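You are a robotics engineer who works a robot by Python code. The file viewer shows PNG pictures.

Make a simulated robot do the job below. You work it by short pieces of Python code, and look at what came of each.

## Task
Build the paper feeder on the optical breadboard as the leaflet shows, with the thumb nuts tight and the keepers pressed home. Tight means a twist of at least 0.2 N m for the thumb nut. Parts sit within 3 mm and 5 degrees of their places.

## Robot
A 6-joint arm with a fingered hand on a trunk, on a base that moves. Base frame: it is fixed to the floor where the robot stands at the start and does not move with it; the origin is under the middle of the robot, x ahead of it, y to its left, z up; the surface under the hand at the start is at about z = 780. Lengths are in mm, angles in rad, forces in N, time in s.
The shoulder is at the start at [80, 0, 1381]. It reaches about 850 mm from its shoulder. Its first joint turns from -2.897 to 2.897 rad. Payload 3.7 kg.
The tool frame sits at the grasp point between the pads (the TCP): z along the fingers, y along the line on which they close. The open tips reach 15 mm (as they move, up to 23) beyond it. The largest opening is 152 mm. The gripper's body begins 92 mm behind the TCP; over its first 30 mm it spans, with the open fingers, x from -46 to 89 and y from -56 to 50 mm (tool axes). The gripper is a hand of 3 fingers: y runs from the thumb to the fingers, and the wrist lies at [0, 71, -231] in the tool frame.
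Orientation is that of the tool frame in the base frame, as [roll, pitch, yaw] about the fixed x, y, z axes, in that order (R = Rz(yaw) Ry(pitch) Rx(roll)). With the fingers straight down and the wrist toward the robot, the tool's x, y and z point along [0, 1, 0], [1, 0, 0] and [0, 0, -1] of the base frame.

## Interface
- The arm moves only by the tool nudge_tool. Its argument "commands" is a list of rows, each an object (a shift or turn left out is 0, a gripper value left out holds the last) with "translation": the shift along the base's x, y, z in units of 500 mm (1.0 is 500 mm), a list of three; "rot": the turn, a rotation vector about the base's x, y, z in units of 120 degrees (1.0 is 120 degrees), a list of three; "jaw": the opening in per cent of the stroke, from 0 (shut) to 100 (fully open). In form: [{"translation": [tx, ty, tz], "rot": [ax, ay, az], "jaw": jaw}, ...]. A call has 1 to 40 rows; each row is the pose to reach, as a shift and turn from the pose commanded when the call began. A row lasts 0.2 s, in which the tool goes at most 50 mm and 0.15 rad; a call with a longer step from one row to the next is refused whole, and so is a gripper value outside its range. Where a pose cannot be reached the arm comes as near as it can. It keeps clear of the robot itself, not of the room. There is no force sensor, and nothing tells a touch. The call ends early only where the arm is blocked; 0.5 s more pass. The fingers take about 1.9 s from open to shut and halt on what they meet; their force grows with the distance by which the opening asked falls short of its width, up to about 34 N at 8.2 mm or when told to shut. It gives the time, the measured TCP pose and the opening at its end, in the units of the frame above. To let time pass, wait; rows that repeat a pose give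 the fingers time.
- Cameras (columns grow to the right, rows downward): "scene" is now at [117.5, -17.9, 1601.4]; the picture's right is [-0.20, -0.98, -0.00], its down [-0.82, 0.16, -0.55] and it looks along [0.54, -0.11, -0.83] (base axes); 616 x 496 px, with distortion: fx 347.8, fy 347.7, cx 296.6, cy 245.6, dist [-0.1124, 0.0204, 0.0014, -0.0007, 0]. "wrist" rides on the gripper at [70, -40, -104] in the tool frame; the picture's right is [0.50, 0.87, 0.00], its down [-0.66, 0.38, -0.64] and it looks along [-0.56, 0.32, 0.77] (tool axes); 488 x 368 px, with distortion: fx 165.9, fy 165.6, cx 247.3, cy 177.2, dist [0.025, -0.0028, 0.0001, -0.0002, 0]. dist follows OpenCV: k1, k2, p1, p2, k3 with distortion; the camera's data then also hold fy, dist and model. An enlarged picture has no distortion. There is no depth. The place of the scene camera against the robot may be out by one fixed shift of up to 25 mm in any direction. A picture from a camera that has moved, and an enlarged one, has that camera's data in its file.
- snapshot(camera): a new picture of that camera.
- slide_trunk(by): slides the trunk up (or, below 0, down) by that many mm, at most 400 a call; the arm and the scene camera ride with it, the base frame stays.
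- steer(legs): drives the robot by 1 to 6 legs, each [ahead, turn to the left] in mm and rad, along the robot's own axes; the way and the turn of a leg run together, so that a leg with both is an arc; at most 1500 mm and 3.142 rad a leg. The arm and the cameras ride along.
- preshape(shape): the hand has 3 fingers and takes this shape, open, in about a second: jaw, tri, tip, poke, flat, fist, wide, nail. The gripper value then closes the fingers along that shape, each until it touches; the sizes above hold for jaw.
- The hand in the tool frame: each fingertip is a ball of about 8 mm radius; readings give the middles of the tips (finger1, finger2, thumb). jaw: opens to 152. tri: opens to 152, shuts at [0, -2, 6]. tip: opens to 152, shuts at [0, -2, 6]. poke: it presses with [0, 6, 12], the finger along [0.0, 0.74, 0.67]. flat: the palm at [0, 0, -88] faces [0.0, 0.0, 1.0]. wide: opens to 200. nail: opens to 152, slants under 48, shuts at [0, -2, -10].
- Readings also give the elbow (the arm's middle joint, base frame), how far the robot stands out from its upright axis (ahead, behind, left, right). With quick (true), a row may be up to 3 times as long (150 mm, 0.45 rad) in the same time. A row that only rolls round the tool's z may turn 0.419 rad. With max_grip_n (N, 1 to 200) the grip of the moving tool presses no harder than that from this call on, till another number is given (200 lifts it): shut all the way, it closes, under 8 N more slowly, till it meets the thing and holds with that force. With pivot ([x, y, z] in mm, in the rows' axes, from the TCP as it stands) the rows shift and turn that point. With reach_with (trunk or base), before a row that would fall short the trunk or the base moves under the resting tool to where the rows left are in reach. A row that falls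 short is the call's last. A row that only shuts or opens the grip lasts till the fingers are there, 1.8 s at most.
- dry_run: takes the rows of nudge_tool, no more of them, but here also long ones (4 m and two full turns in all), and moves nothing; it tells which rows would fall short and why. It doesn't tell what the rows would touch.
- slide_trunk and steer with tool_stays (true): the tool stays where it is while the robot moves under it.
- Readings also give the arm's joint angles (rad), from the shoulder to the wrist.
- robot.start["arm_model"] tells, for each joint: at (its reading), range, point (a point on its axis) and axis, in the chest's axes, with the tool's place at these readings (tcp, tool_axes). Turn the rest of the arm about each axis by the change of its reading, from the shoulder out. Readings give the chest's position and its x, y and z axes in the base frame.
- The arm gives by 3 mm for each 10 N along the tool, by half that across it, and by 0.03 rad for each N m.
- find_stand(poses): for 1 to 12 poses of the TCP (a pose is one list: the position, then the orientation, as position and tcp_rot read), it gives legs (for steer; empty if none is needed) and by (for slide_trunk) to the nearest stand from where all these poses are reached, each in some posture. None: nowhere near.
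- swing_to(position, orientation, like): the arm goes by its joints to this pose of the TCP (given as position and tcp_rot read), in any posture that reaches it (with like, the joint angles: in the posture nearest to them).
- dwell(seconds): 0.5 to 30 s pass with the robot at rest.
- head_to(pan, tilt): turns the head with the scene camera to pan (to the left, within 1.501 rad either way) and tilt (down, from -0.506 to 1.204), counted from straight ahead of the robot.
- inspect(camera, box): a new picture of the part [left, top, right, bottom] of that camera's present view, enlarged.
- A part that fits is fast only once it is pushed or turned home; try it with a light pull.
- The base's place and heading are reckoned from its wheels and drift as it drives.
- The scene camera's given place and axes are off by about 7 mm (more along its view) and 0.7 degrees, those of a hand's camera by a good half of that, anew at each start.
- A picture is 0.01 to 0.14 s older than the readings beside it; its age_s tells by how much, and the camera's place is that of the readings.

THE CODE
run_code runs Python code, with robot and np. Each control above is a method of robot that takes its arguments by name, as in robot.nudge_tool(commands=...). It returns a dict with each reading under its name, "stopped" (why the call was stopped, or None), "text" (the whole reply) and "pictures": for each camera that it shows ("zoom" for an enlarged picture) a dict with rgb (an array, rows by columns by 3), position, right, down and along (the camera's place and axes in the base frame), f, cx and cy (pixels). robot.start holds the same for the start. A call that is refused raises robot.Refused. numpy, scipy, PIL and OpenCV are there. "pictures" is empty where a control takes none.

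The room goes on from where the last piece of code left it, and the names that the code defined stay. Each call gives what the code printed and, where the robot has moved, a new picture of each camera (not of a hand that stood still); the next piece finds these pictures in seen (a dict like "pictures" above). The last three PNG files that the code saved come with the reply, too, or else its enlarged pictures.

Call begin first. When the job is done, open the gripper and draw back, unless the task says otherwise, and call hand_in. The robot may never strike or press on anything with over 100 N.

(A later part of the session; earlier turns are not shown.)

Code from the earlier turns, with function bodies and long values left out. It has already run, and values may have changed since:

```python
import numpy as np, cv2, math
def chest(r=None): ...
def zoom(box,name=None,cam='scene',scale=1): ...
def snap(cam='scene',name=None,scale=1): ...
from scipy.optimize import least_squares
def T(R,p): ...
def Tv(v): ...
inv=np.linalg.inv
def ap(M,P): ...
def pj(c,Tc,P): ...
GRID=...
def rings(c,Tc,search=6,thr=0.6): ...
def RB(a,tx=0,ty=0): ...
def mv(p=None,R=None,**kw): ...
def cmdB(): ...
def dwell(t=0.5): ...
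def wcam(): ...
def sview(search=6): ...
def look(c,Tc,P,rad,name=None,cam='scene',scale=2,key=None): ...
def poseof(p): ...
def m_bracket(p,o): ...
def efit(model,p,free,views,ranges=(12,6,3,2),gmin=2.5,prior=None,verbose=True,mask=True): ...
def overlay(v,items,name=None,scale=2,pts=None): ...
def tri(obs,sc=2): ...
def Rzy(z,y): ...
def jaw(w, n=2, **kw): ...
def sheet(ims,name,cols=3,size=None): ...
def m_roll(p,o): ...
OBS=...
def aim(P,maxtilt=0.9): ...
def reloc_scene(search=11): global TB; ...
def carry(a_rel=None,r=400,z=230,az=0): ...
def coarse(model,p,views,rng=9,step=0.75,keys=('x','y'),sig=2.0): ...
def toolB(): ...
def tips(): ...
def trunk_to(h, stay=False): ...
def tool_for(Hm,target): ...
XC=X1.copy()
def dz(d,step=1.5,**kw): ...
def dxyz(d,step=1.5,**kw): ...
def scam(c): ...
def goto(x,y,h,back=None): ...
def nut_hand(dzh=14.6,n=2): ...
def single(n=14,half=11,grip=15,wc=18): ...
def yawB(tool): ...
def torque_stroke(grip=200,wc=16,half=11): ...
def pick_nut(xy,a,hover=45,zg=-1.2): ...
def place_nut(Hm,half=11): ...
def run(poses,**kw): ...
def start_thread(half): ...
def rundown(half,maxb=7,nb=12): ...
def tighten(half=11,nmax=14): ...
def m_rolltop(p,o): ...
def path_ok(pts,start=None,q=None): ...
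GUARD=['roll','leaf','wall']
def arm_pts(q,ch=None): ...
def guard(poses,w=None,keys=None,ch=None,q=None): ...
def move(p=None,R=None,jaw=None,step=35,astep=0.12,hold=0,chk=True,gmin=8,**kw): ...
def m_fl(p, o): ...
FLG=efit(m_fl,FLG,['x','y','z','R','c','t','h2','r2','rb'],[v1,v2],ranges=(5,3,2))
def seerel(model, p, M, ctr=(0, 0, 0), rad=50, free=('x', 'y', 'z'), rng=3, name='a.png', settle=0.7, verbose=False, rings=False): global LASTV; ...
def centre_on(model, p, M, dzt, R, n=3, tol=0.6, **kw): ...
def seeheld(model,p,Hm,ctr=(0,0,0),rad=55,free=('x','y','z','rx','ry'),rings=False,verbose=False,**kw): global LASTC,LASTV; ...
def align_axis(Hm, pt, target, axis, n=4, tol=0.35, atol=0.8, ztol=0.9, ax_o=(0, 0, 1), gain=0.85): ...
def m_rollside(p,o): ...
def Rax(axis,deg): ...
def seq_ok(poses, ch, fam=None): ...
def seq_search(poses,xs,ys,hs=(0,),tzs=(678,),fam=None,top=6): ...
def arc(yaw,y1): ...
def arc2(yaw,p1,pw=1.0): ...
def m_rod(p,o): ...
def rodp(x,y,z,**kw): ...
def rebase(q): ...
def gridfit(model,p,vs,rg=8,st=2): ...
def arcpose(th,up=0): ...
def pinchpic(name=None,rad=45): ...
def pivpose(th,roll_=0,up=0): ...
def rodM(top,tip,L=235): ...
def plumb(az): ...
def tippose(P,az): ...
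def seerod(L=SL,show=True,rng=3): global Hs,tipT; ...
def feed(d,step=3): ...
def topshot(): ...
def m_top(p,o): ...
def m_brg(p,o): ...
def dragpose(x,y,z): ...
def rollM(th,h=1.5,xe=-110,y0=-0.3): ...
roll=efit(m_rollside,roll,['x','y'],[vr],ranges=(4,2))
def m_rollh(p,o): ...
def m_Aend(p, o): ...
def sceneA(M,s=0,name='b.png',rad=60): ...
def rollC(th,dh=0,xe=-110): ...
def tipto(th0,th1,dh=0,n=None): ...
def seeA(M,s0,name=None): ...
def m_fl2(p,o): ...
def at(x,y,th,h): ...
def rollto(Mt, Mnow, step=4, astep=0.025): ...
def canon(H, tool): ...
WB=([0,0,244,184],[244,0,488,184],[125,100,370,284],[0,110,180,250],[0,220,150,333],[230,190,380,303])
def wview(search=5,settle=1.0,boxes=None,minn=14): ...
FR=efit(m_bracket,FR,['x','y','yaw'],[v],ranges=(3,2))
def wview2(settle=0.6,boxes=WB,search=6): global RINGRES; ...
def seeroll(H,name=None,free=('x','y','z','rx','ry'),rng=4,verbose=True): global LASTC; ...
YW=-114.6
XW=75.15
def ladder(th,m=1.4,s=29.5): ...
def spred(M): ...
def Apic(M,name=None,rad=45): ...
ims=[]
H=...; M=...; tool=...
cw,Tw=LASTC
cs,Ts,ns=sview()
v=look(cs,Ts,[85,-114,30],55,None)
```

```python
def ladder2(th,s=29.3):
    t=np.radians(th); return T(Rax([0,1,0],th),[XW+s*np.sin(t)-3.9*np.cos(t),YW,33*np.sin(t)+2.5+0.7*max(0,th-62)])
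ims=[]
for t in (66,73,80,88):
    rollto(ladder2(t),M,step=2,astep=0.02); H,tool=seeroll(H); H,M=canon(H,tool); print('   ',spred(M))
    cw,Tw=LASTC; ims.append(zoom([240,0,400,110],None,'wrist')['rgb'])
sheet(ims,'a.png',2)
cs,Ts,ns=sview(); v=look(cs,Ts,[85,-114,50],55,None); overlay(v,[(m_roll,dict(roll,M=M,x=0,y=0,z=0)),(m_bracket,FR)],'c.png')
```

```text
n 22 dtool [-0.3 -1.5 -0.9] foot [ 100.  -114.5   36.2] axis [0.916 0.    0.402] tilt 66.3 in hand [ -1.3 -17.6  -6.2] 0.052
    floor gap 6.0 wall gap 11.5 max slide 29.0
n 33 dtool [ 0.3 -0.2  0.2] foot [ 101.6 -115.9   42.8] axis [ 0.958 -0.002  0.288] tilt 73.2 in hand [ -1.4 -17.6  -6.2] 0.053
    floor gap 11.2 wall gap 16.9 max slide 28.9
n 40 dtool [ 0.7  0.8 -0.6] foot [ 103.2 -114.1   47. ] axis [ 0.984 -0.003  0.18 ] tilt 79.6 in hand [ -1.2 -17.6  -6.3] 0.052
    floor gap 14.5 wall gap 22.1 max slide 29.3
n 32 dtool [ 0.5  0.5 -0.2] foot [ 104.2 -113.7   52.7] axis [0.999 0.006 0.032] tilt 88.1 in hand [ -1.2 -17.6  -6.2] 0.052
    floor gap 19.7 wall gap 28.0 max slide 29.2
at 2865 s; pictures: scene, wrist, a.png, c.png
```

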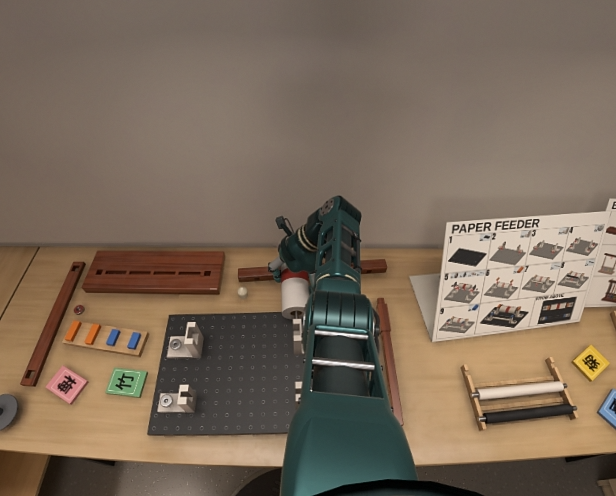

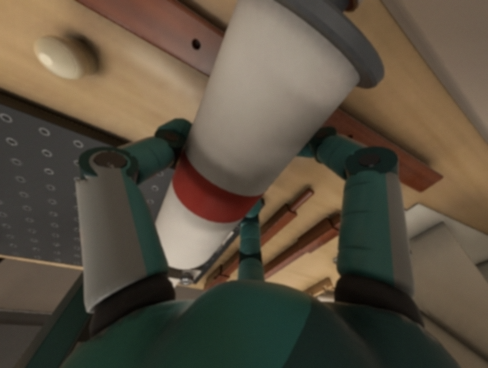

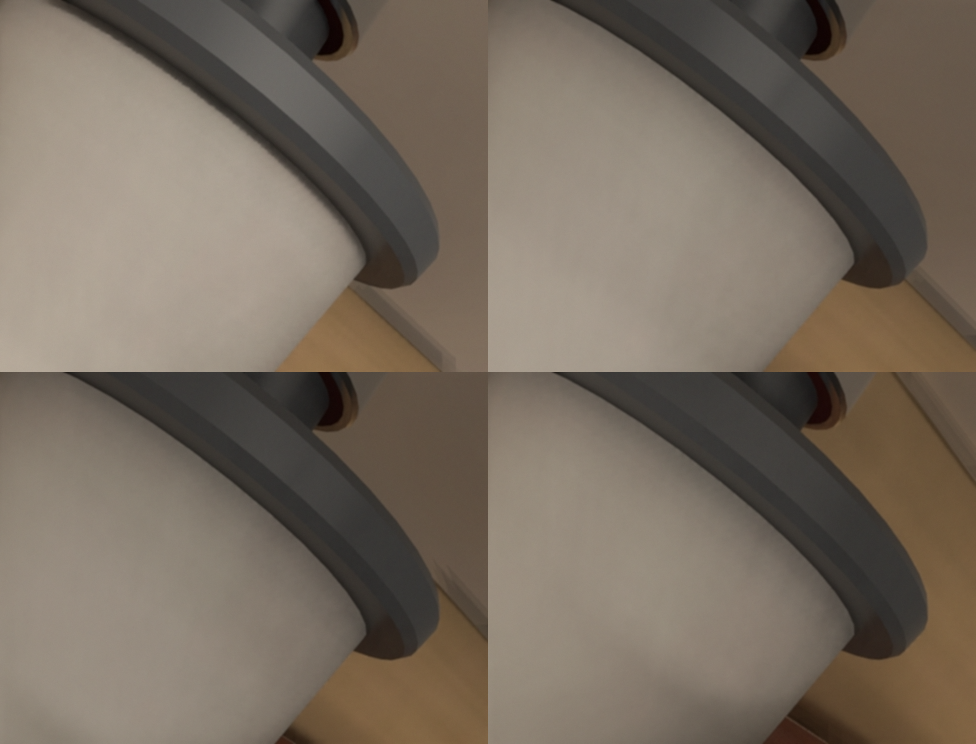

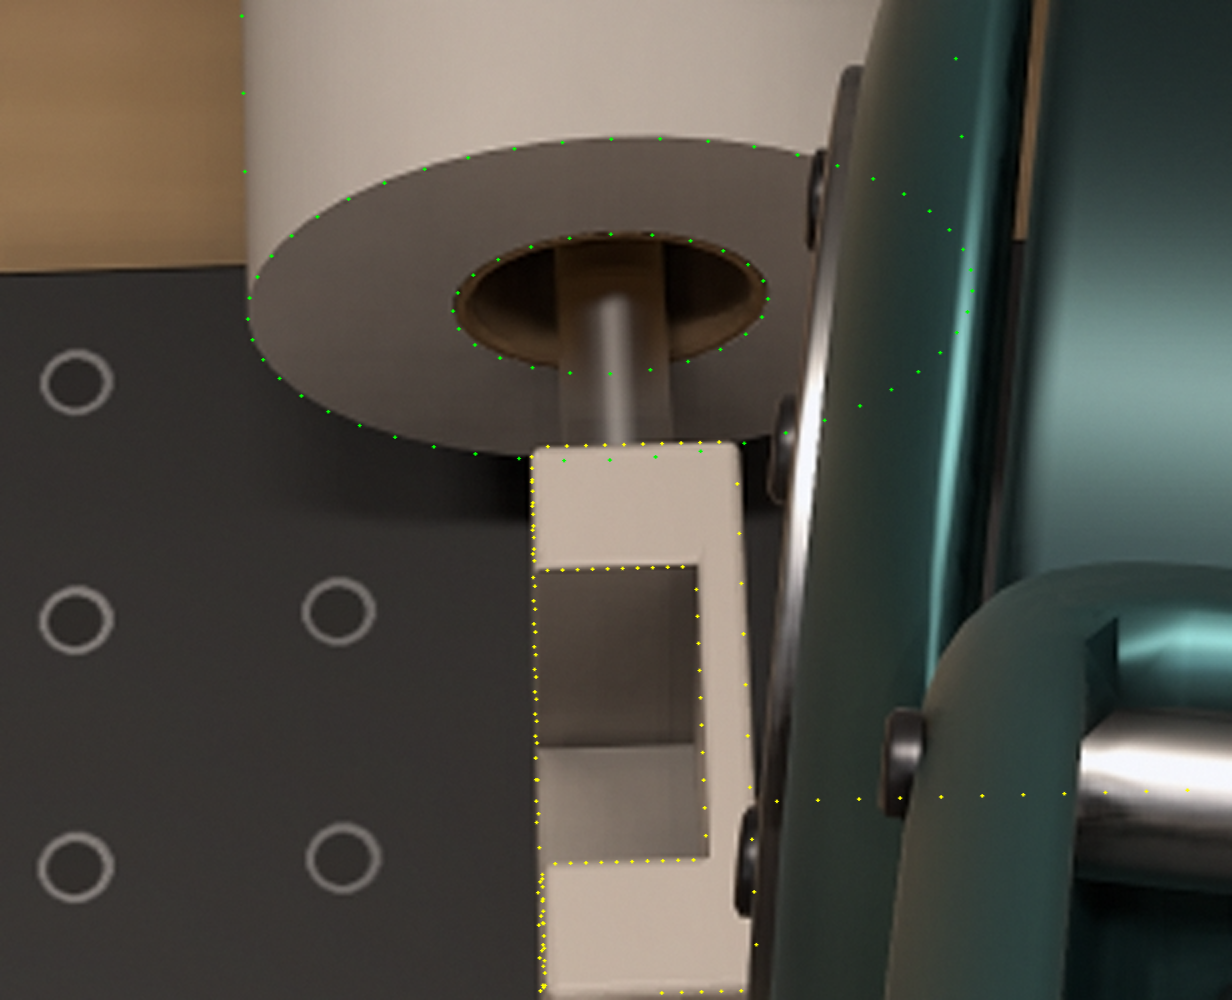

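```python
def hor(x,y,z,th=87.8): return T(Rax([0,1,0],th),[x,y,z])
wp=[hor(112,YW,60,87),hor(112,-30,60,87),hor(60,0,60,87),hor(-144,0,50,87.8)]
print(seq_ok([cmdB()]+[tool_for(H,m) for m in wp]+[tool_for(H,hor(-144,0,33))],chest(),-1))
for m in wp:
    rollto(m,M,step=8); H,tool=seeroll(H); H,M=canon(H,tool)
aim([-60,0,30]); cs,Ts,ns=sview(); v=look(cs,Ts,[-140,0,40],60,None); overlay(v,[(m_roll,dict(roll,M=M,x=0,y=0,z=0))],'c.png')
```

```text
(np.float64(0.2571369073437551), array([-0.253,  0.785,  0.   ,  0.68 ,  0.697, -1.526,  1.329]), array([-0.534, -0.083,  0.   ,  1.954,  0.678, -1.651,  1.802]))
n 33 dtool [-0.5  0.4  0.1] foot [ 111.9 -115.6   59.8] axis [ 0.999 -0.003  0.047] tilt 87.3 in hand [ -1.2 -17.7  -6.3] 0.054
n 24 dtool [0.5 0.3 0.1] foot [113.2 -29.2  60.5] axis [ 0.999 -0.001  0.054] tilt 86.9 in hand [ -1.1 -17.8  -6.3] 0.054
n 29 dtool [-0.3 -0.5 -0.4] foot [59.2  0.1 60.2] axis [0.998 0.007 0.054] tilt 86.9 in hand [ -1.1 -17.8  -6.3] 0.053
n 27 dtool [ 0.8 -0.4 -1. ] foot [-144.5    0.9   49.2] axis [ 0.999 -0.004  0.046] tilt 87.4 in hand [ -1.1 -17.7  -6.2] 0.048
at 2880 s; pictures: scene, wrist, c.png
```

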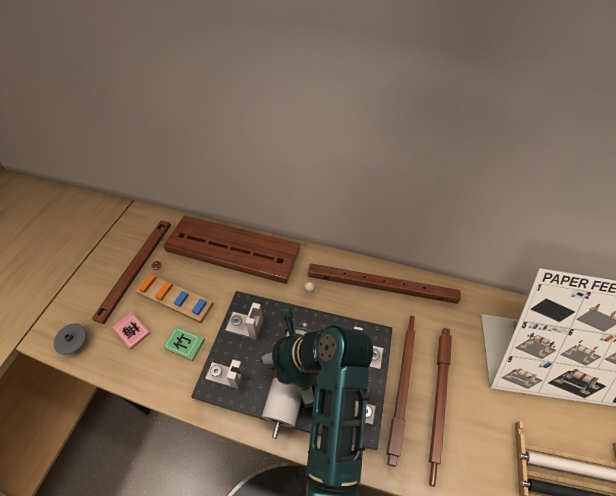

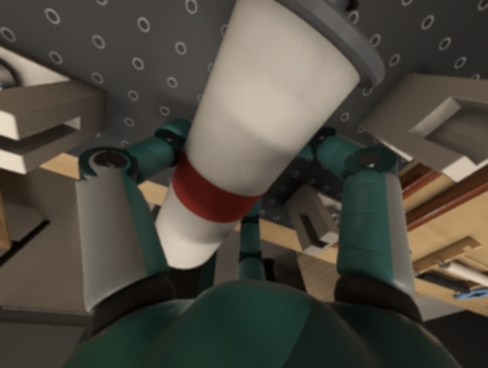

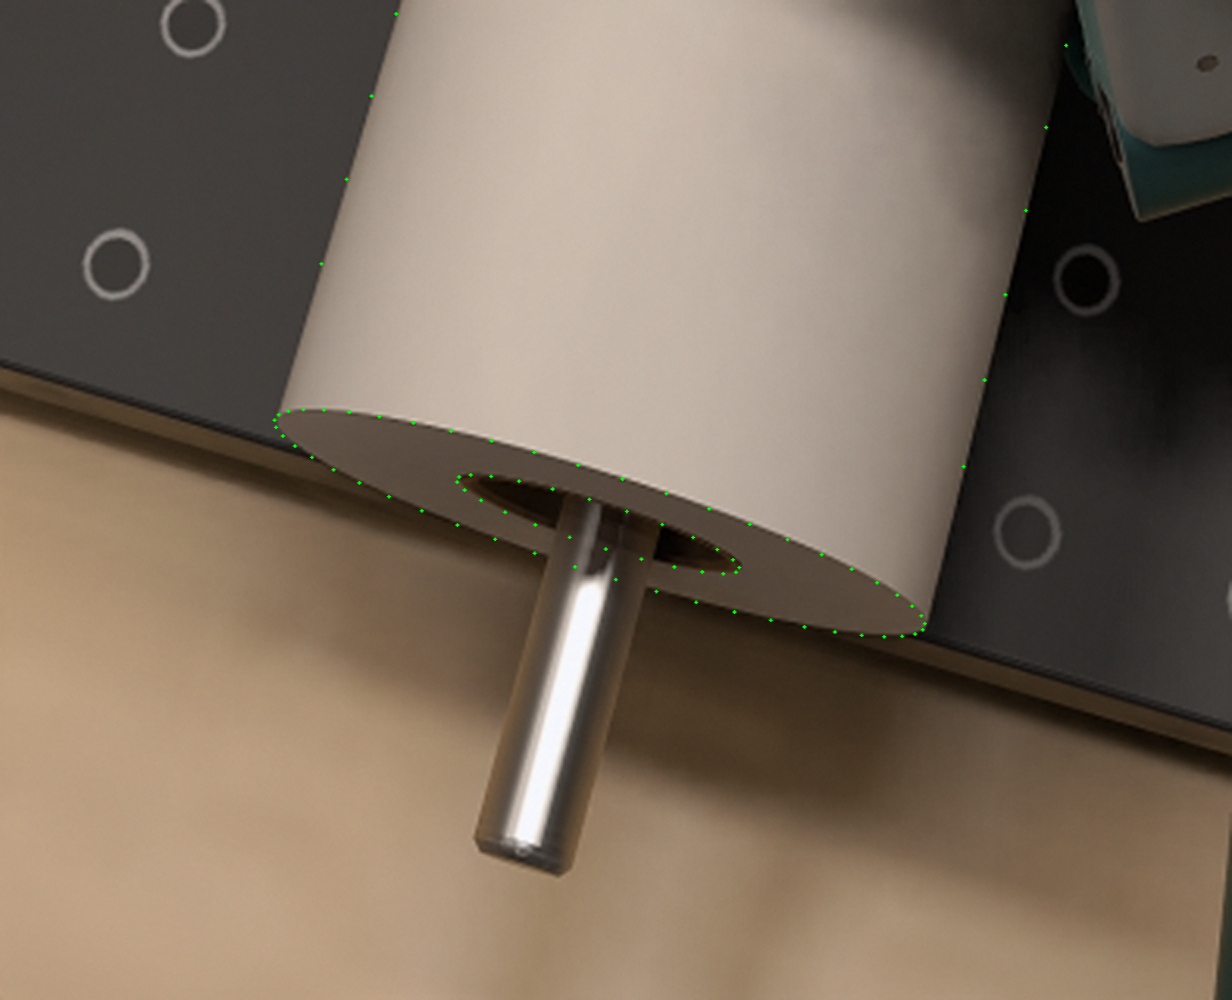

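```python
rollto(hor(-144,2,36),M,step=3); H,tool=seeroll(H); H,M=canon(H,tool)
rollto(hor(-144,2,31.8),M,step=1); H,tool=seeroll(H); H,M=canon(H,tool)
for w in (80,86,90,94,100,110):
    jaw(w,n=3); H,tool=seeroll(H); H,M=canon(H,tool); print('   ',tips())
dwell(2); H,tool=seeroll(H,name='a.png'); H,M=canon(H,tool)
```

```text
n 29 dtool [-0.   1.2 -0.6] foot [-142.9    1.4   36.6] axis [ 0.999 -0.004  0.037] tilt 87.9 in hand [ -1.1 -17.8  -6.2] 0.048
n 28 dtool [-0.4 -0.2 -0.7] foot [-144.5    1.4   32.6] axis [0.999 0.003 0.036] tilt 88.0 in hand [ -1.1 -17.8  -6.3] 0.047
n 30 dtool [-0.5  0.2 -0.3] foot [-144.5   -1.1   32.6] axis [0.999 0.012 0.033] tilt 88.1 in hand [ -1.1 -16.1  -7.1] 0.052
    w 80.0 r [44.5 43.7 52.7] z [5.8 5.6 6. ]
n 32 dtool [-0.   0.9 -0.3] foot [-144.3   -3.2   32.9] axis [0.999 0.009 0.033] tilt 88.1 in hand [ -1.  -13.5  -6.8] 0.051
    w 85.8 r [52.  50.7 50.4] z [6.6 6.1 6.2]
n 31 dtool [-0.1  1.  -0.3] foot [-144.4   -2.    32.8] axis [0.999 0.014 0.031] tilt 88.2 in hand [ -1.  -15.3  -6.7] 0.053
    w 90.0 r [52.5 53.3 53.2] z [7.7 5.5 5.7]
n 31 dtool [-0.1  1.  -0.4] foot [-144.3   -1.8   32.6] axis [0.999 0.013 0.032] tilt 88.2 in hand [ -1.  -15.5  -6.5] 0.052
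    w 93.5 r [54.  55.5 55.2] z [6.9 5.9 6.2]
n 31 dtool [-0.1  1.  -0.4] foot [-144.3   -1.7   32.6] axis [0.999 0.013 0.032] tilt 88.2 in hand [ -1.  -15.5  -6.5] 0.052
    w 98.9 r [57.6 58.4 58.1] z [6.5 5.8 5.6]
n 32 dtool [-0.1  0.9 -0.4] foot [-144.4   -1.7   32.6] axis [0.999 0.013 0.032] tilt 88.2 in hand [ -1.1 -15.5  -6.5] 0.053
    w 108.8 r [63.3 63.6 63.8] z [7.7 6.4 5.9]
n 32 dtool [-0.1  0.9 -0.4] foot [-144.4   -1.7   32.6] axis [0.999 0.013 0.032] tilt 88.2 in hand [ -1.  -15.5  -6.5] 0.053
at 2897 s; pictures: scene, wrist, a.png
```

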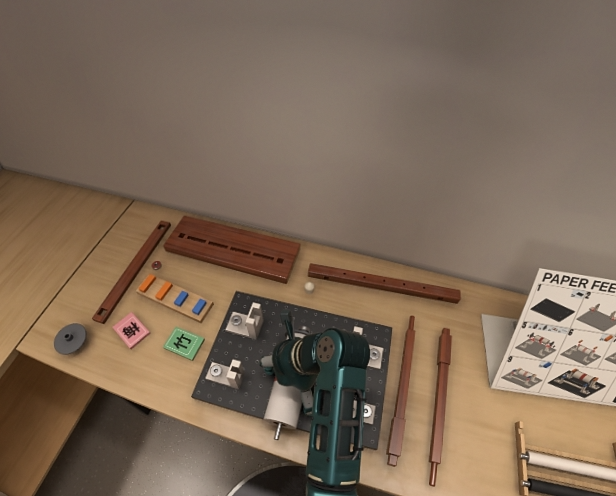

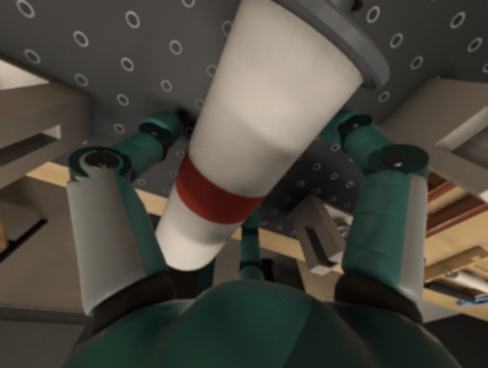

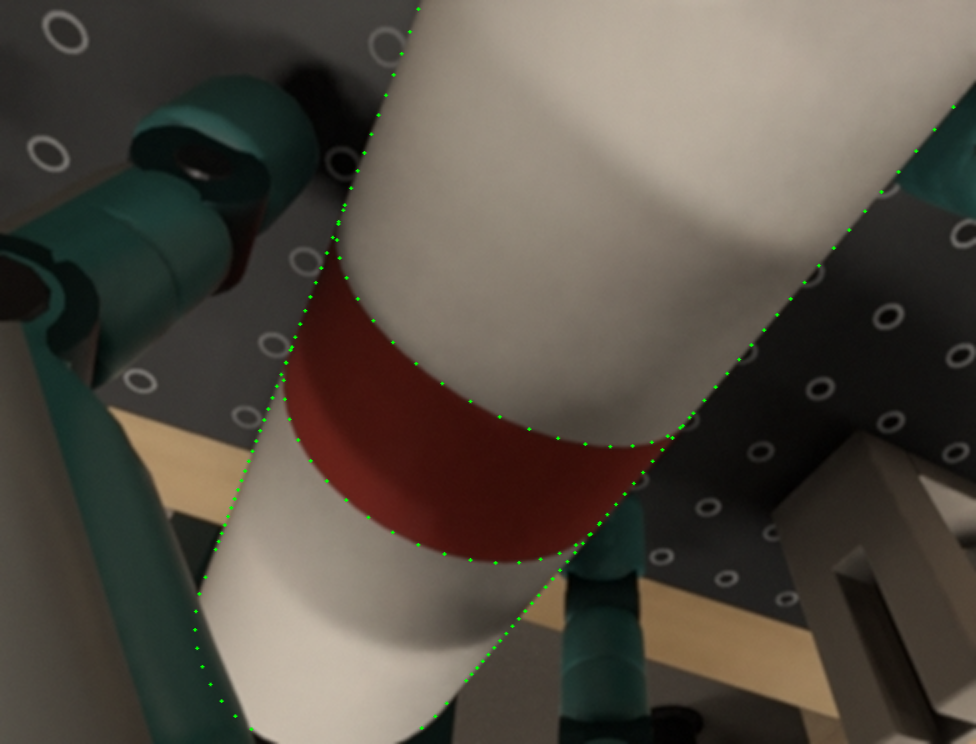

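```python
jaw(126); MR=M.copy()
dz(75,step=10)
mv([60,-15,135],RB(-90),jaw=100*80/152,step=20)
cw,Tw,n=wview(); print(n); vA=look(cw,Tw,ap(MR,[0,0,190]),50,None,'wrist')
overlay(vA,[(m_roll,dict(roll,M=MR,x=0,y=0,z=0)),(m_Aend,dict(M=MR,x=0,y=0,z=0,s=29))],'a.png')
vR=look(cw,Tw,ap(MR,[0,0,90]),110,None,'wrist'); overlay(vR,[(m_roll,dict(roll,M=MR,x=0,y=0,z=0))],'b.png')
```

```text
101
at 2903 s; pictures: scene, wrist, a.png, b.png
```

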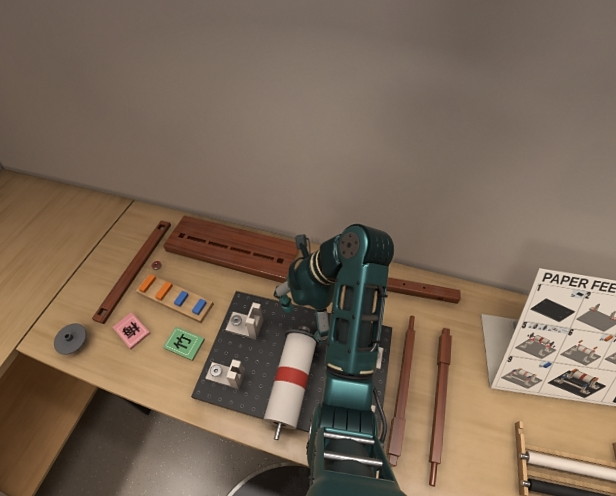

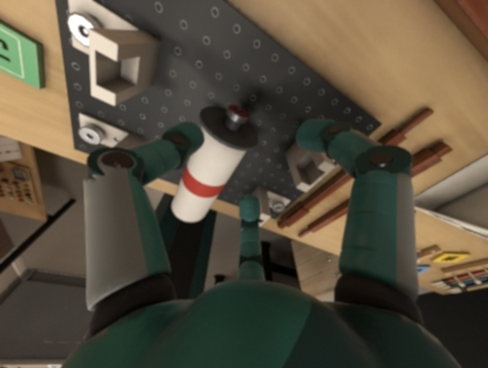

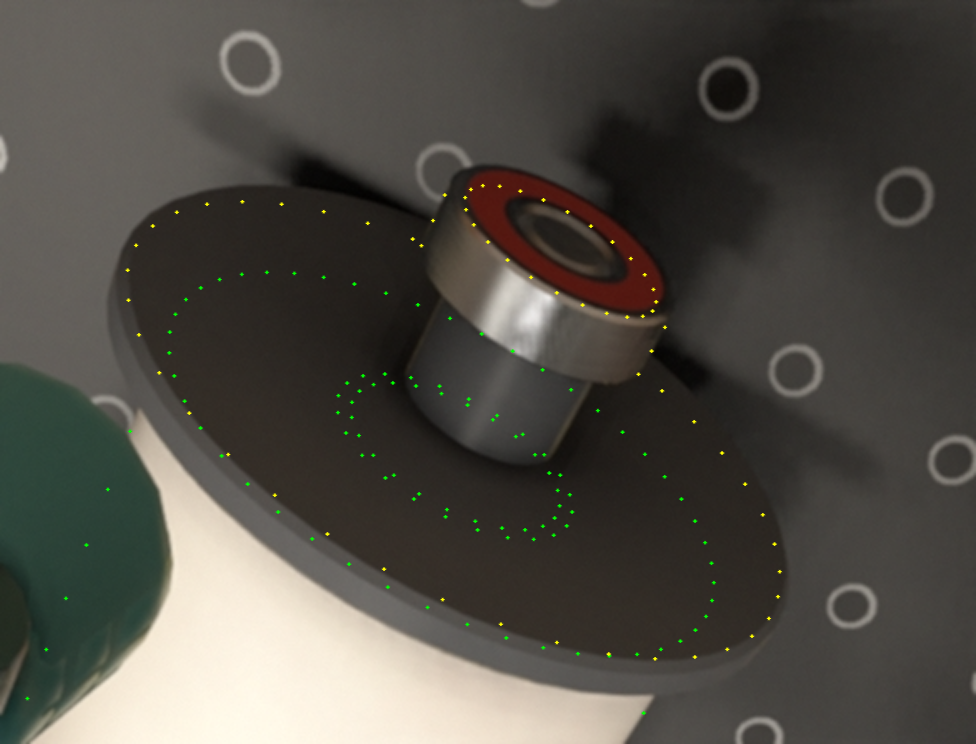

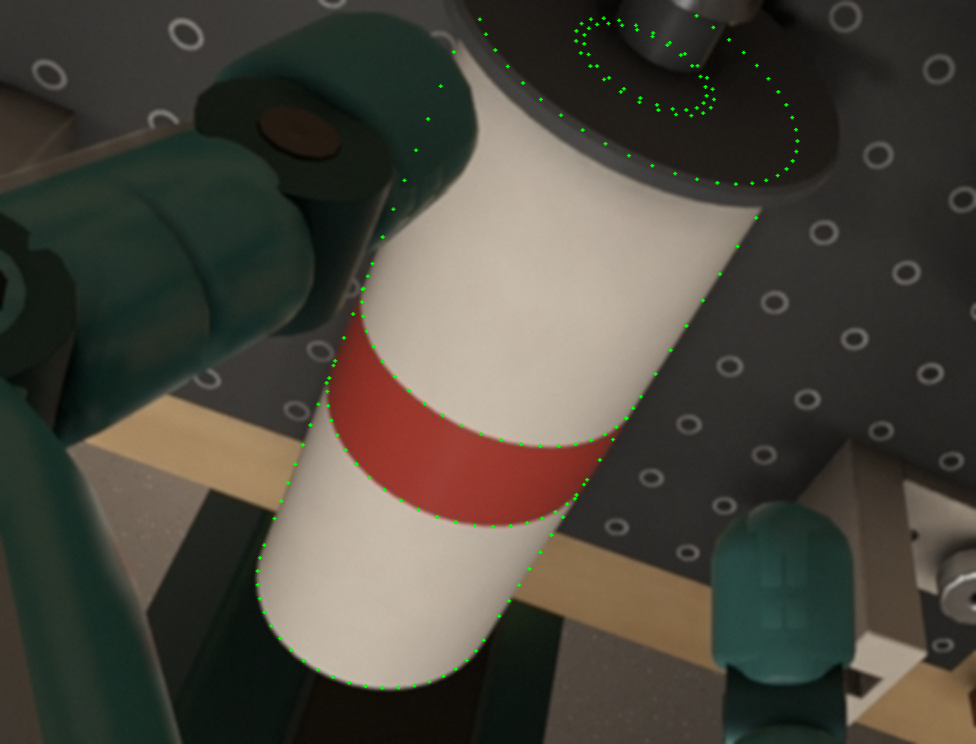

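```python
OBS['roll']=('c',MR,40,-30,210); GUARD[:]=['roll','leaf','wall']
def RI(pitch=2.0,yaw=0.0): return Rax([0,0,1],yaw)@Rax([0,1,0],-pitch)@Rzy([1,0,0],[0,-0.866,0.5])
print('insert'); o=seq_search([([-290,0,90],RI()),([-240,0,30],RI(4)),([-158,0,32],RI(2))],(-600,-680,-760,-840,-920),(-150,0,100,200,280),tzs=(400,480,560),top=8)
print('pick')
for a in (-60,-90,-120): print(a); o=seq_search([([-99,544,120],RB(a)),([-99,544,20],RB(a))],(-340,-420,-500),(150,220,280),tzs=(560,620,678),fam=-1,top=3)
print('bearing')
for a in (-60,-90,-120): print(a); o=seq_search([([163,449,100],RB(a)),([163,449,-20],RB(a))],(-320,-360),(150,220,280),tzs=(500,560,620),fam=-1,top=2)
```

```text
insert
(np.float64(0.47), -840, 200, 0, 400, array([ 0.83,  0.18,  0.  ,  1.71,  1.25, -1.56, -0.1 ]), array([ 0.61,  0.51,  0.  ,  0.97,  1.29, -1.22, -0.43]))
(np.float64(0.464), -920, 0, 0, 400, array([ 0.19,  0.09,  0.  ,  1.82,  0.95, -1.02,  0.2 ]), array([ 0.14,  0.51,  0.  ,  0.96,  1.24, -0.77, -0.26]))
(np.float64(0.419), -760, 200, 0, 480, array([ 1.03,  0.02,  0.  ,  1.6 ,  1.27, -1.66, -0.41]), array([ 0.73,  0.36,  0.  ,  0.9 ,  1.34, -1.28, -0.68]))
(np.float64(0.371), -840, 100, 0, 400, array([ 0.6 , -0.01,  0.  ,  1.94,  1.16, -1.36,  0.02]), array([ 0.41,  0.32,  0.  ,  1.27,  1.21, -1.07, -0.24]))
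(np.float64(0.368), -760, 200, 0, 400, array([ 1.03,  0.04,  0.  ,  1.88,  1.31, -1.74, -0.12]), array([ 0.73,  0.28,  0.  ,  1.34,  1.26, -1.38, -0.33]))
(np.float64(0.358), -920, -150, 0, 400, array([-0.27,  0.11,  0.  ,  1.8 ,  0.52, -0.72,  0.62]), array([-0.19,  0.53,  0.  ,  0.93,  1.11, -0.46, -0.07]))
(np.float64(0.351), -840, 100, 0, 480, array([ 0.6 , -0.03,  0.  ,  1.66,  1.24, -1.25, -0.27]), array([ 0.41,  0.42,  0.  ,  0.8 ,  1.44, -0.98, -0.67]))
(np.float64(0.315), -920, 100, 0, 400, array([ 0.47,  0.18,  0.  ,  1.7 ,  1.12, -1.23,  0.02]), array([ 0.34,  0.63,  0.  ,  0.75,  1.34, -0.94, -0.46]))
pick
-60
(np.float64(0.595), -340, 150, 0, 620, array([-1.04,  0.28,  0.  ,  1.62,  0.6 , -1.51,  2.17]), array([-1.04,  0.28,  0.  ,  1.23,  0.64, -1.2 ,  1.94]))
(np.float64(0.473), -420, 280, 0, 678, array([-0.63,  0.13,  0.  ,  1.6 ,  0.69, -1.62,  1.75]), array([-0.63,  0.19,  0.  ,  1.13,  0.72, -1.31,  1.49]))
(np.float64(0.459), -420, 150, 0, 620, array([-0.88,  0.42,  0.  ,  1.4 ,  0.65, -1.54,  1.99]), array([-0.88,  0.45,  0.  ,  0.96,  0.7 , -1.22,  1.74]))
-90
(np.float64(0.569), -500, 150, 0, 560, array([-0.79,  0.52,  0.  ,  1.45,  0.47, -1.45,  2.43]), array([-0.79,  0.49,  0.  ,  1.11,  0.53, -1.13,  2.25]))
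(np.float64(0.567), -500, 220, 0, 620, array([-0.67,  0.34,  0.  ,  1.51,  0.54, -1.4 ,  2.27]), array([-0.67,  0.36,  0.  ,  1.11,  0.61, -1.08,  2.05]))
(np.float64(0.567), -500, 280, 0, 620, array([-0.54,  0.24,  0.  ,  1.66,  0.58, -1.51,  2.2 ]), array([-0.54,  0.24,  0.  ,  1.29,  0.63, -1.2 ,  1.98]))
-120
(np.float64(0.392), -500, 280, 0, 678, array([-0.62,  0.15,  0.  ,  1.57,  0.31, -1.09,  2.66]), array([-0.62,  0.21,  0.  ,  1.1 ,  0.43, -0.7 ,  2.47]))
(np.float64(0.315), -500, 280, 0, 620, array([-0.62,  0.17,  0.  ,  1.76,  0.28, -1.29,  2.72]), array([-0.62,  0.16,  0.  ,  1.4 ,  0.34, -0.94,  2.6 ]))
(np.float64(0.258), -500, 220, 0, 678, array([-0.74,  0.27,  0.  ,  1.41,  0.23, -1.01,  2.78]), array([-0.74,  0.36,  0.  ,  0.87,  0.36, -0.58,  2.6 ]))
bearing
-60
(np.float64(0.217), -320, 220, 0, 560, array([-0.36,  0.55,  0.  ,  1.31,  0.73, -1.9 ,  1.65]), array([-0.36,  0.59,  0.  ,  0.78,  0.69, -1.52,  1.32]))
(np.float64(0.207), -320, 150, 0, 500, array([-0.5 ,  0.69,  0.  ,  1.29,  0.75, -1.9 ,  1.82]), array([-0.5 ,  0.66,  0.  ,  0.88,  0.7 , -1.57,  1.53]))
-90
(np.float64(0.482), -320, 220, 0, 560, array([-0.37,  0.44,  0.  ,  1.51,  0.64, -1.64,  2.09]), array([-0.37,  0.43,  0.  ,  1.07,  0.68, -1.28,  1.82]))
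(np.float64(0.448), -320, 150, 0, 500, array([-0.51,  0.58,  0.  ,  1.49,  0.6 , -1.66,  2.27]), array([-0.51,  0.52,  0.  ,  1.15,  0.61, -1.33,  2.04]))
-120
(np.float64(0.592), -320, 280, 0, 560, array([-0.28,  0.3 ,  0.  ,  1.74,  0.46, -1.5 ,  2.47]), array([-0.28,  0.26,  0.  ,  1.34,  0.52, -1.11,  2.26]))
(np.float64(0.585), -360, 280, 0, 560, array([-0.26,  0.41,  0.  ,  1.57,  0.48, -1.45,  2.42]), array([-0.26,  0.39,  0.  ,  1.14,  0.55, -1.06,  2.19]))
at 2903 s; pictures: none, as the robot has not moved
```

```python
aim([-100,0,30]); cs,Ts,ns=sview(); print(ns); t1=look(cs,Ts,[-160,-2,25],40,None,key='s10_tip')
trunk_to(620)
mv(*carry(-120,400,200,az=10),jaw=30,step=30)
goto(-480,230,0)
mv(*carry(-125,420,190,az=35),step=30)
reloc_scene()
aim([-100,0,30]); cs,Ts,ns=sview(); print(ns); t2=look(cs,Ts,[-160,-2,25],40,None,key='s11_tip')
overlay(t1,[(m_roll,dict(roll,M=MR,x=0,y=0,z=0))],'a.png'); overlay(t2,[(m_roll,dict(roll,M=MR,x=0,y=0,z=0))],'b.png')
```

```text
57
legs [[0.0, -0.93], [-330.4, 0.0], [0.0, 1.33]] gap 80
reloc scene 102 0.009 [ 5.95   1.593  0.78   0.    -0.     0.007]
base [-482.61   232.768    0.561]
101
at 2923 s; pictures: scene, wrist, loc.png, a.png, b.png
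```

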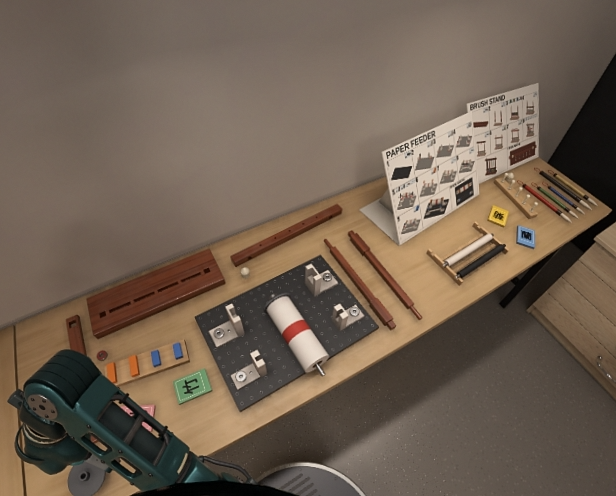

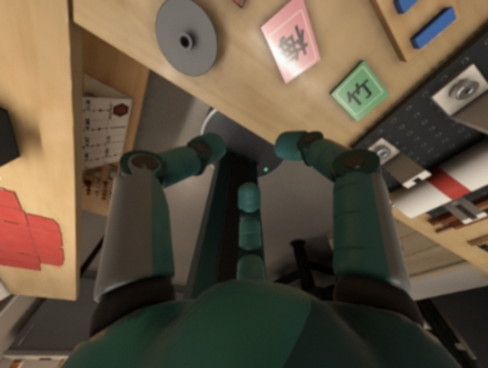

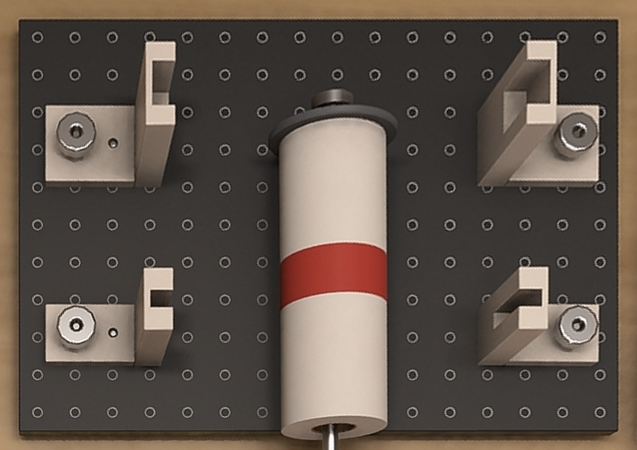

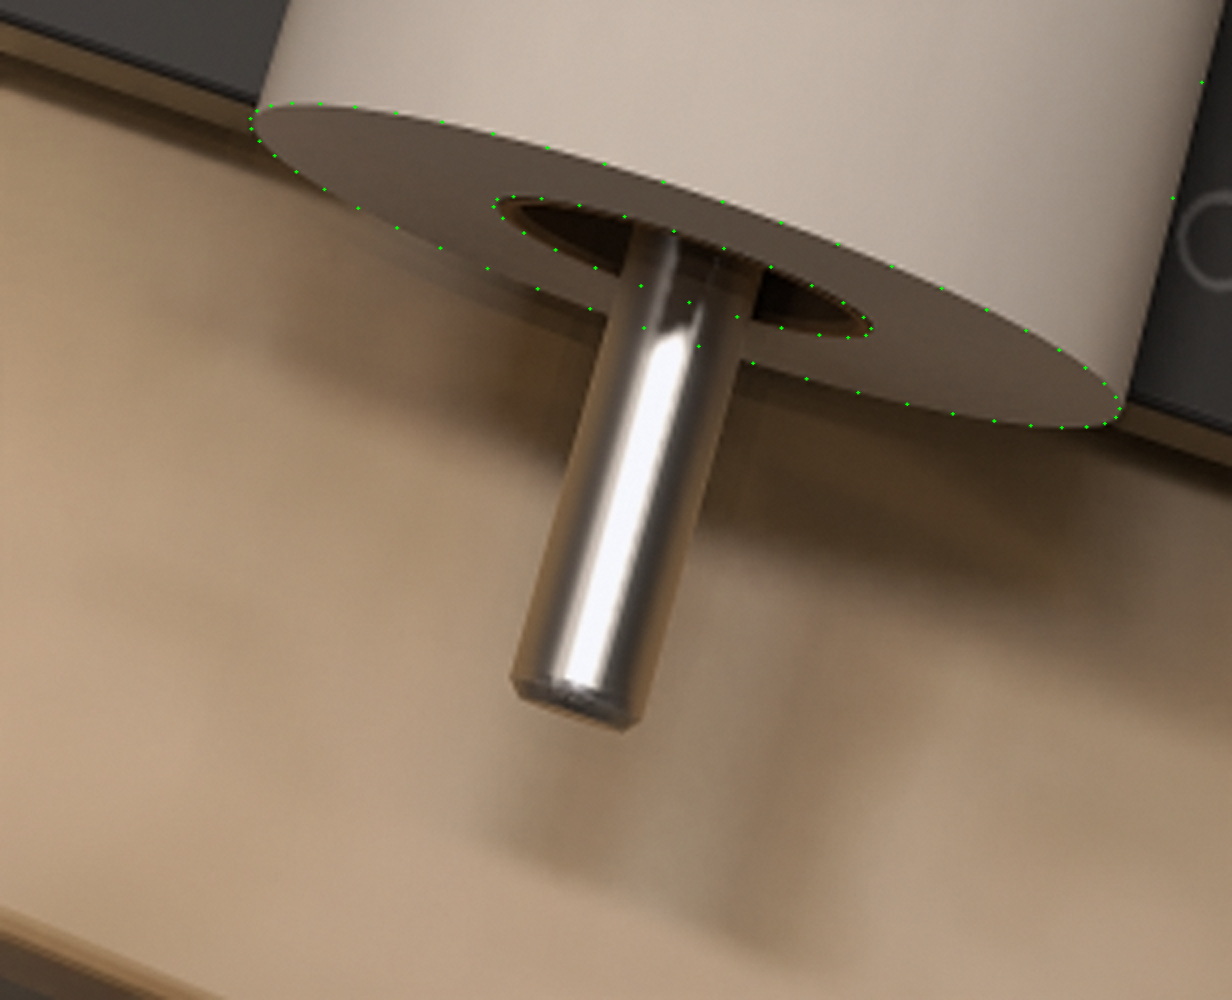

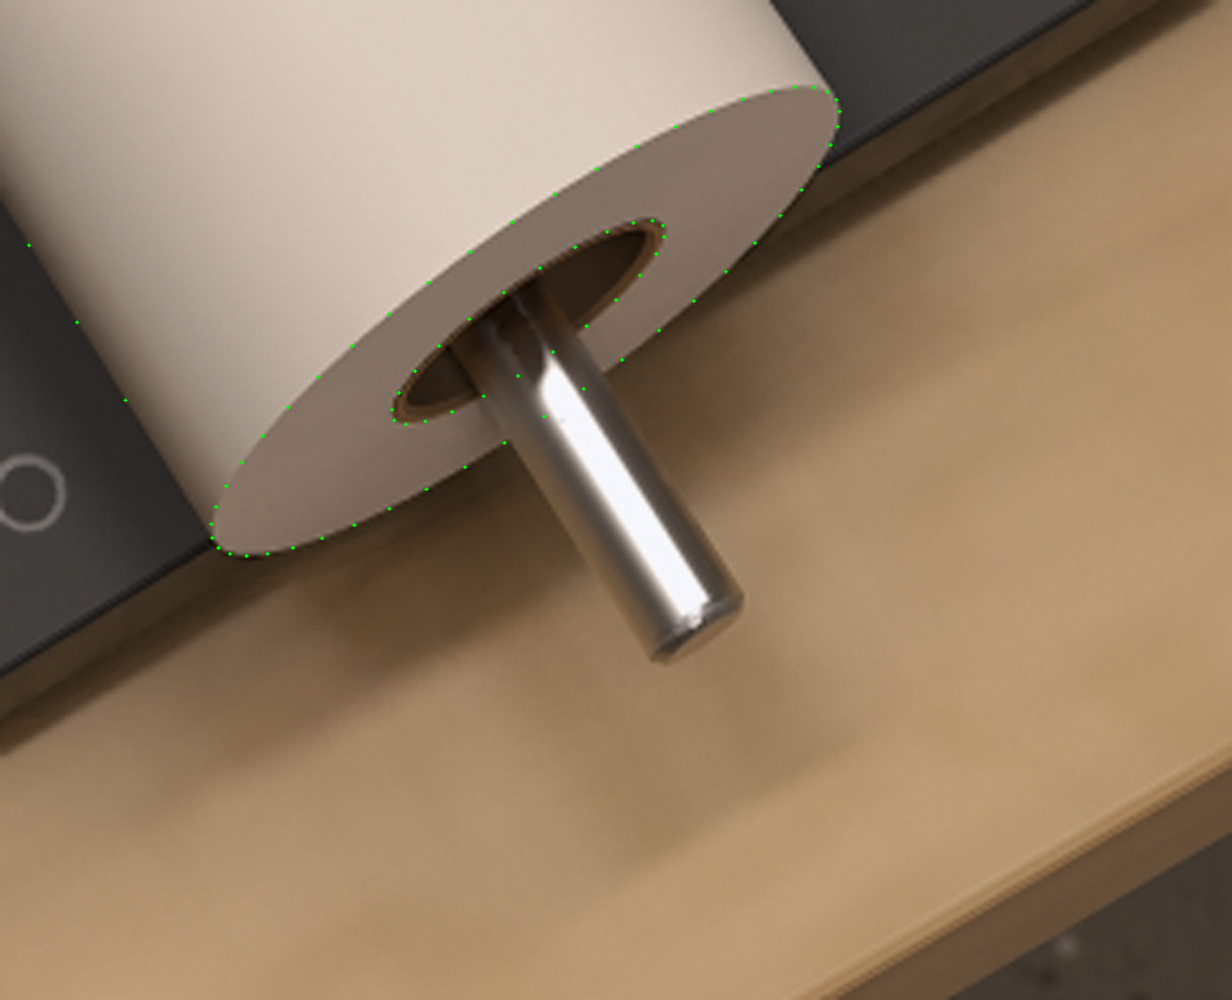

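```python
TIPB,res=tri([(t1,(572,712)),(t2,(701,637))]); print(TIPB,res,ap(inv(MR),TIPB))
mv([-99,544,75],RB(-90),jaw=100*40/152,step=25)
Mf=T(np.eye(3),[-99,544,7])
Mf,tool,n=seerel(m_fl,FLG,Mf,rad=60,rng=10,verbose=True,name='b.png'); print(Mf[:3,3],tool[:3,3])
dxyz(Mf[:3,3]+np.array([0,0,22])-tool[:3,3],step=10)
Mf,tool=centre_on(m_fl,FLG,Mf,14.6,RB(-90),rad=55)
dz(-0.8)
jaw(26,max_grip_n=10); jaw(20); print(tips()); jaw(16); print(tips()); jaw(12); print(tips())
Mf2,tool,k=seerel(m_fl,FLG,Mf,rad=55,free=('x','y','z','rx','ry'),verbose=True); Hm=inv(tool)@Mf2; print(Hm)
```

```text
[-171.937   -2.19    21.261] [array([ 0. , -0.5]), array([0.3, 0.2])] [ 10.49   -0.105 -27.93 ]
fit n [130] med 0.16 x=-2.72(0.04) y=-3.05(0.03) z=-0.40(0.12)
[-101.724  540.95     6.603] [-98.519 546.164  72.659]
 off [-1.25  0.24 -8.38]
 off [-0.09 -0.5  -0.59]
w 24.7 r [14.9 14.6 15.5] z [2.1 3.3 3.7]
w 24.5 r [14.  14.6 15.5] z [3.6 3.3 3.7]
w 24.5 r [14.  14.6 15.5] z [3.6 3.3 3.7]
fit n [87] med 0.12 x=-0.47(0.05) y=0.87(0.04) z=0.06(0.10) rx=-0.78(0.14) ry=0.27(0.13)
[[ 1.    -0.     0.005  0.215]
 [-0.    -1.    -0.016 -1.267]
 [ 0.005  0.016 -1.    12.831]
 [ 0.     0.     0.     1.   ]]
at 2934 s; pictures: scene, wrist, b.png, a.png
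```

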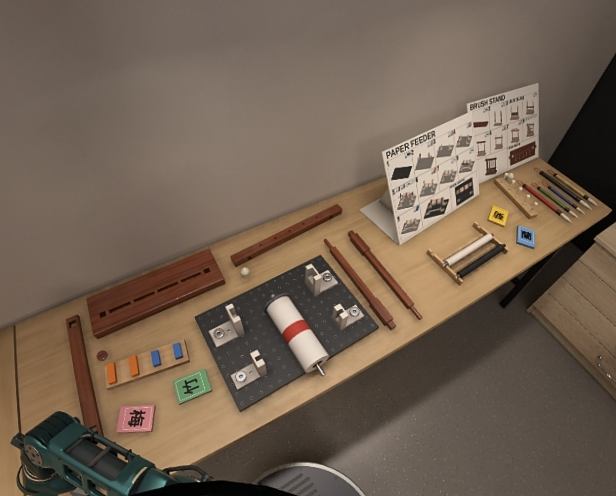

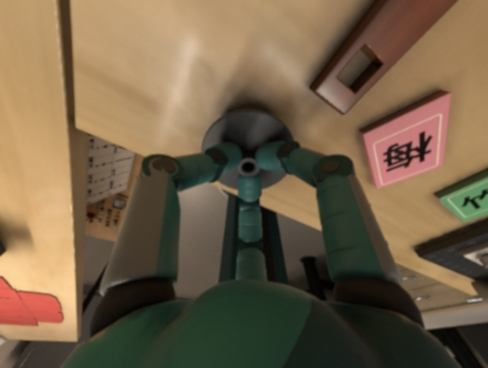

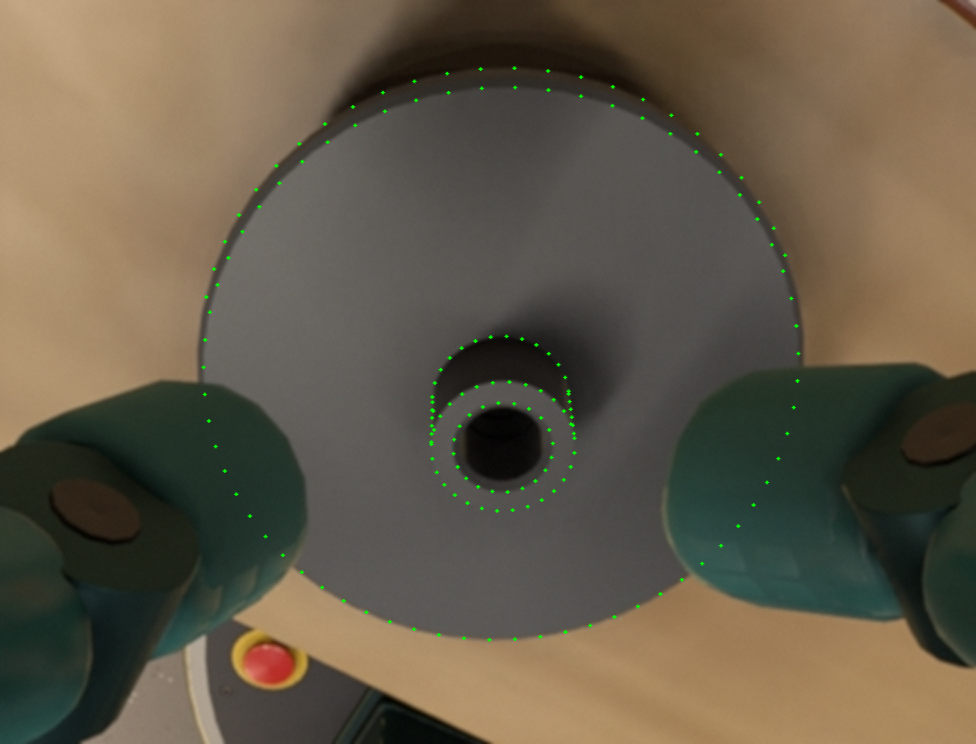

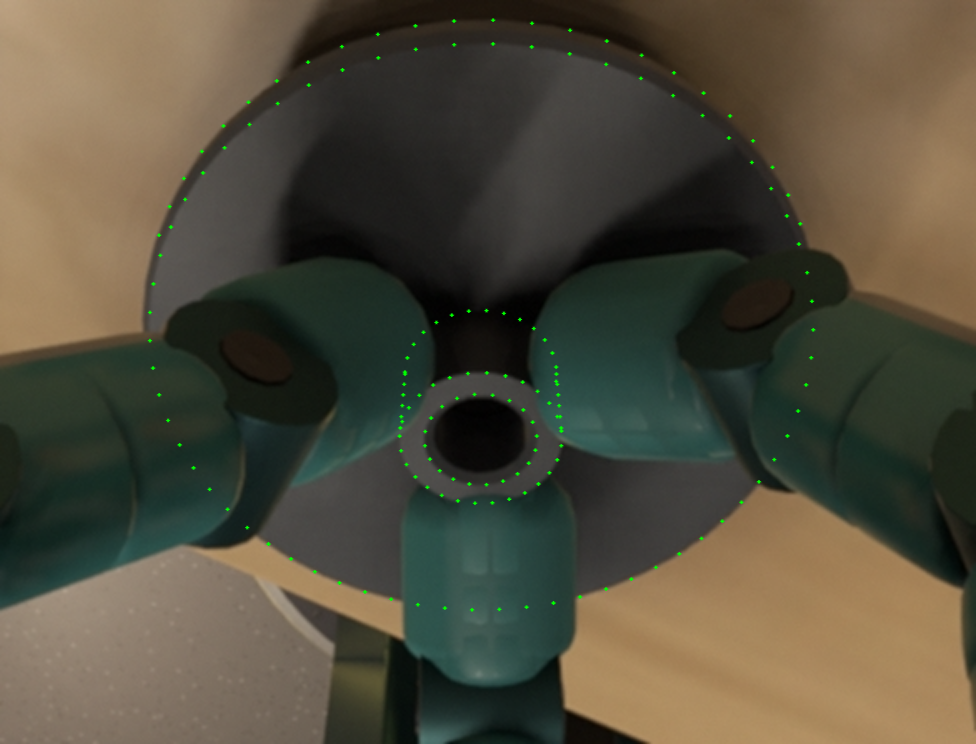

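```python
dz(10,step=4); Hm,tool,n=seeheld(m_fl,FLG,Hm); dz(70,step=12); Hm,tool,n=seeheld(m_fl,FLG,Hm); print(Hm[:3,3],Hm[:3,2])
for P,yw in (([20,500,170],30),([60,480,170],25),([60,400,170],15)):
    print(P,yw,seq_ok([cmdB(),(P,RI(0,yw))],chest(),-1)[0])
mv([60,480,170],RI(0,25),step=15,astep=0.06)
Hm,tool,n=seeheld(m_fl,FLG,Hm); print(Hm[:3,3],Hm[:3,2],tips())
aim([60,480,170]); cs=snap('scene'); Ts=scam(cs); v=look(cs,Ts,ap(tool@Hm,[0,0,-5]),60,None); overlay(v,[(m_fl,dict(FLG,M=tool@Hm,x=0,y=0,z=0,under=1))],'b.png')
```

```text
held shift x -0.05 y 0.06 z -0.12 rx 0.13 ry 0.34 n 0
held shift x -0.12 y -0.30 z -0.29 rx -1.83 ry -0.29 n 0
[ 0.037 -1.021 13.239] [ 0.006 -0.046 -0.999]
[20, 500, 170] 30 0.23322996545270275
[60, 480, 170] 25 0.2849897514440031
[60, 400, 170] 15 0.20118424266978435
held shift x 0.23 y 0.21 z -0.02 rx 1.09 ry -0.88 n 0
[ 0.264 -1.228 13.269] [-0.01  -0.027 -1.   ] w 23.1 r [14.7 13.7 16.2] z [5.1 3.9 4.2]
at 2947 s; pictures: scene, wrist, a.png, b.png
```

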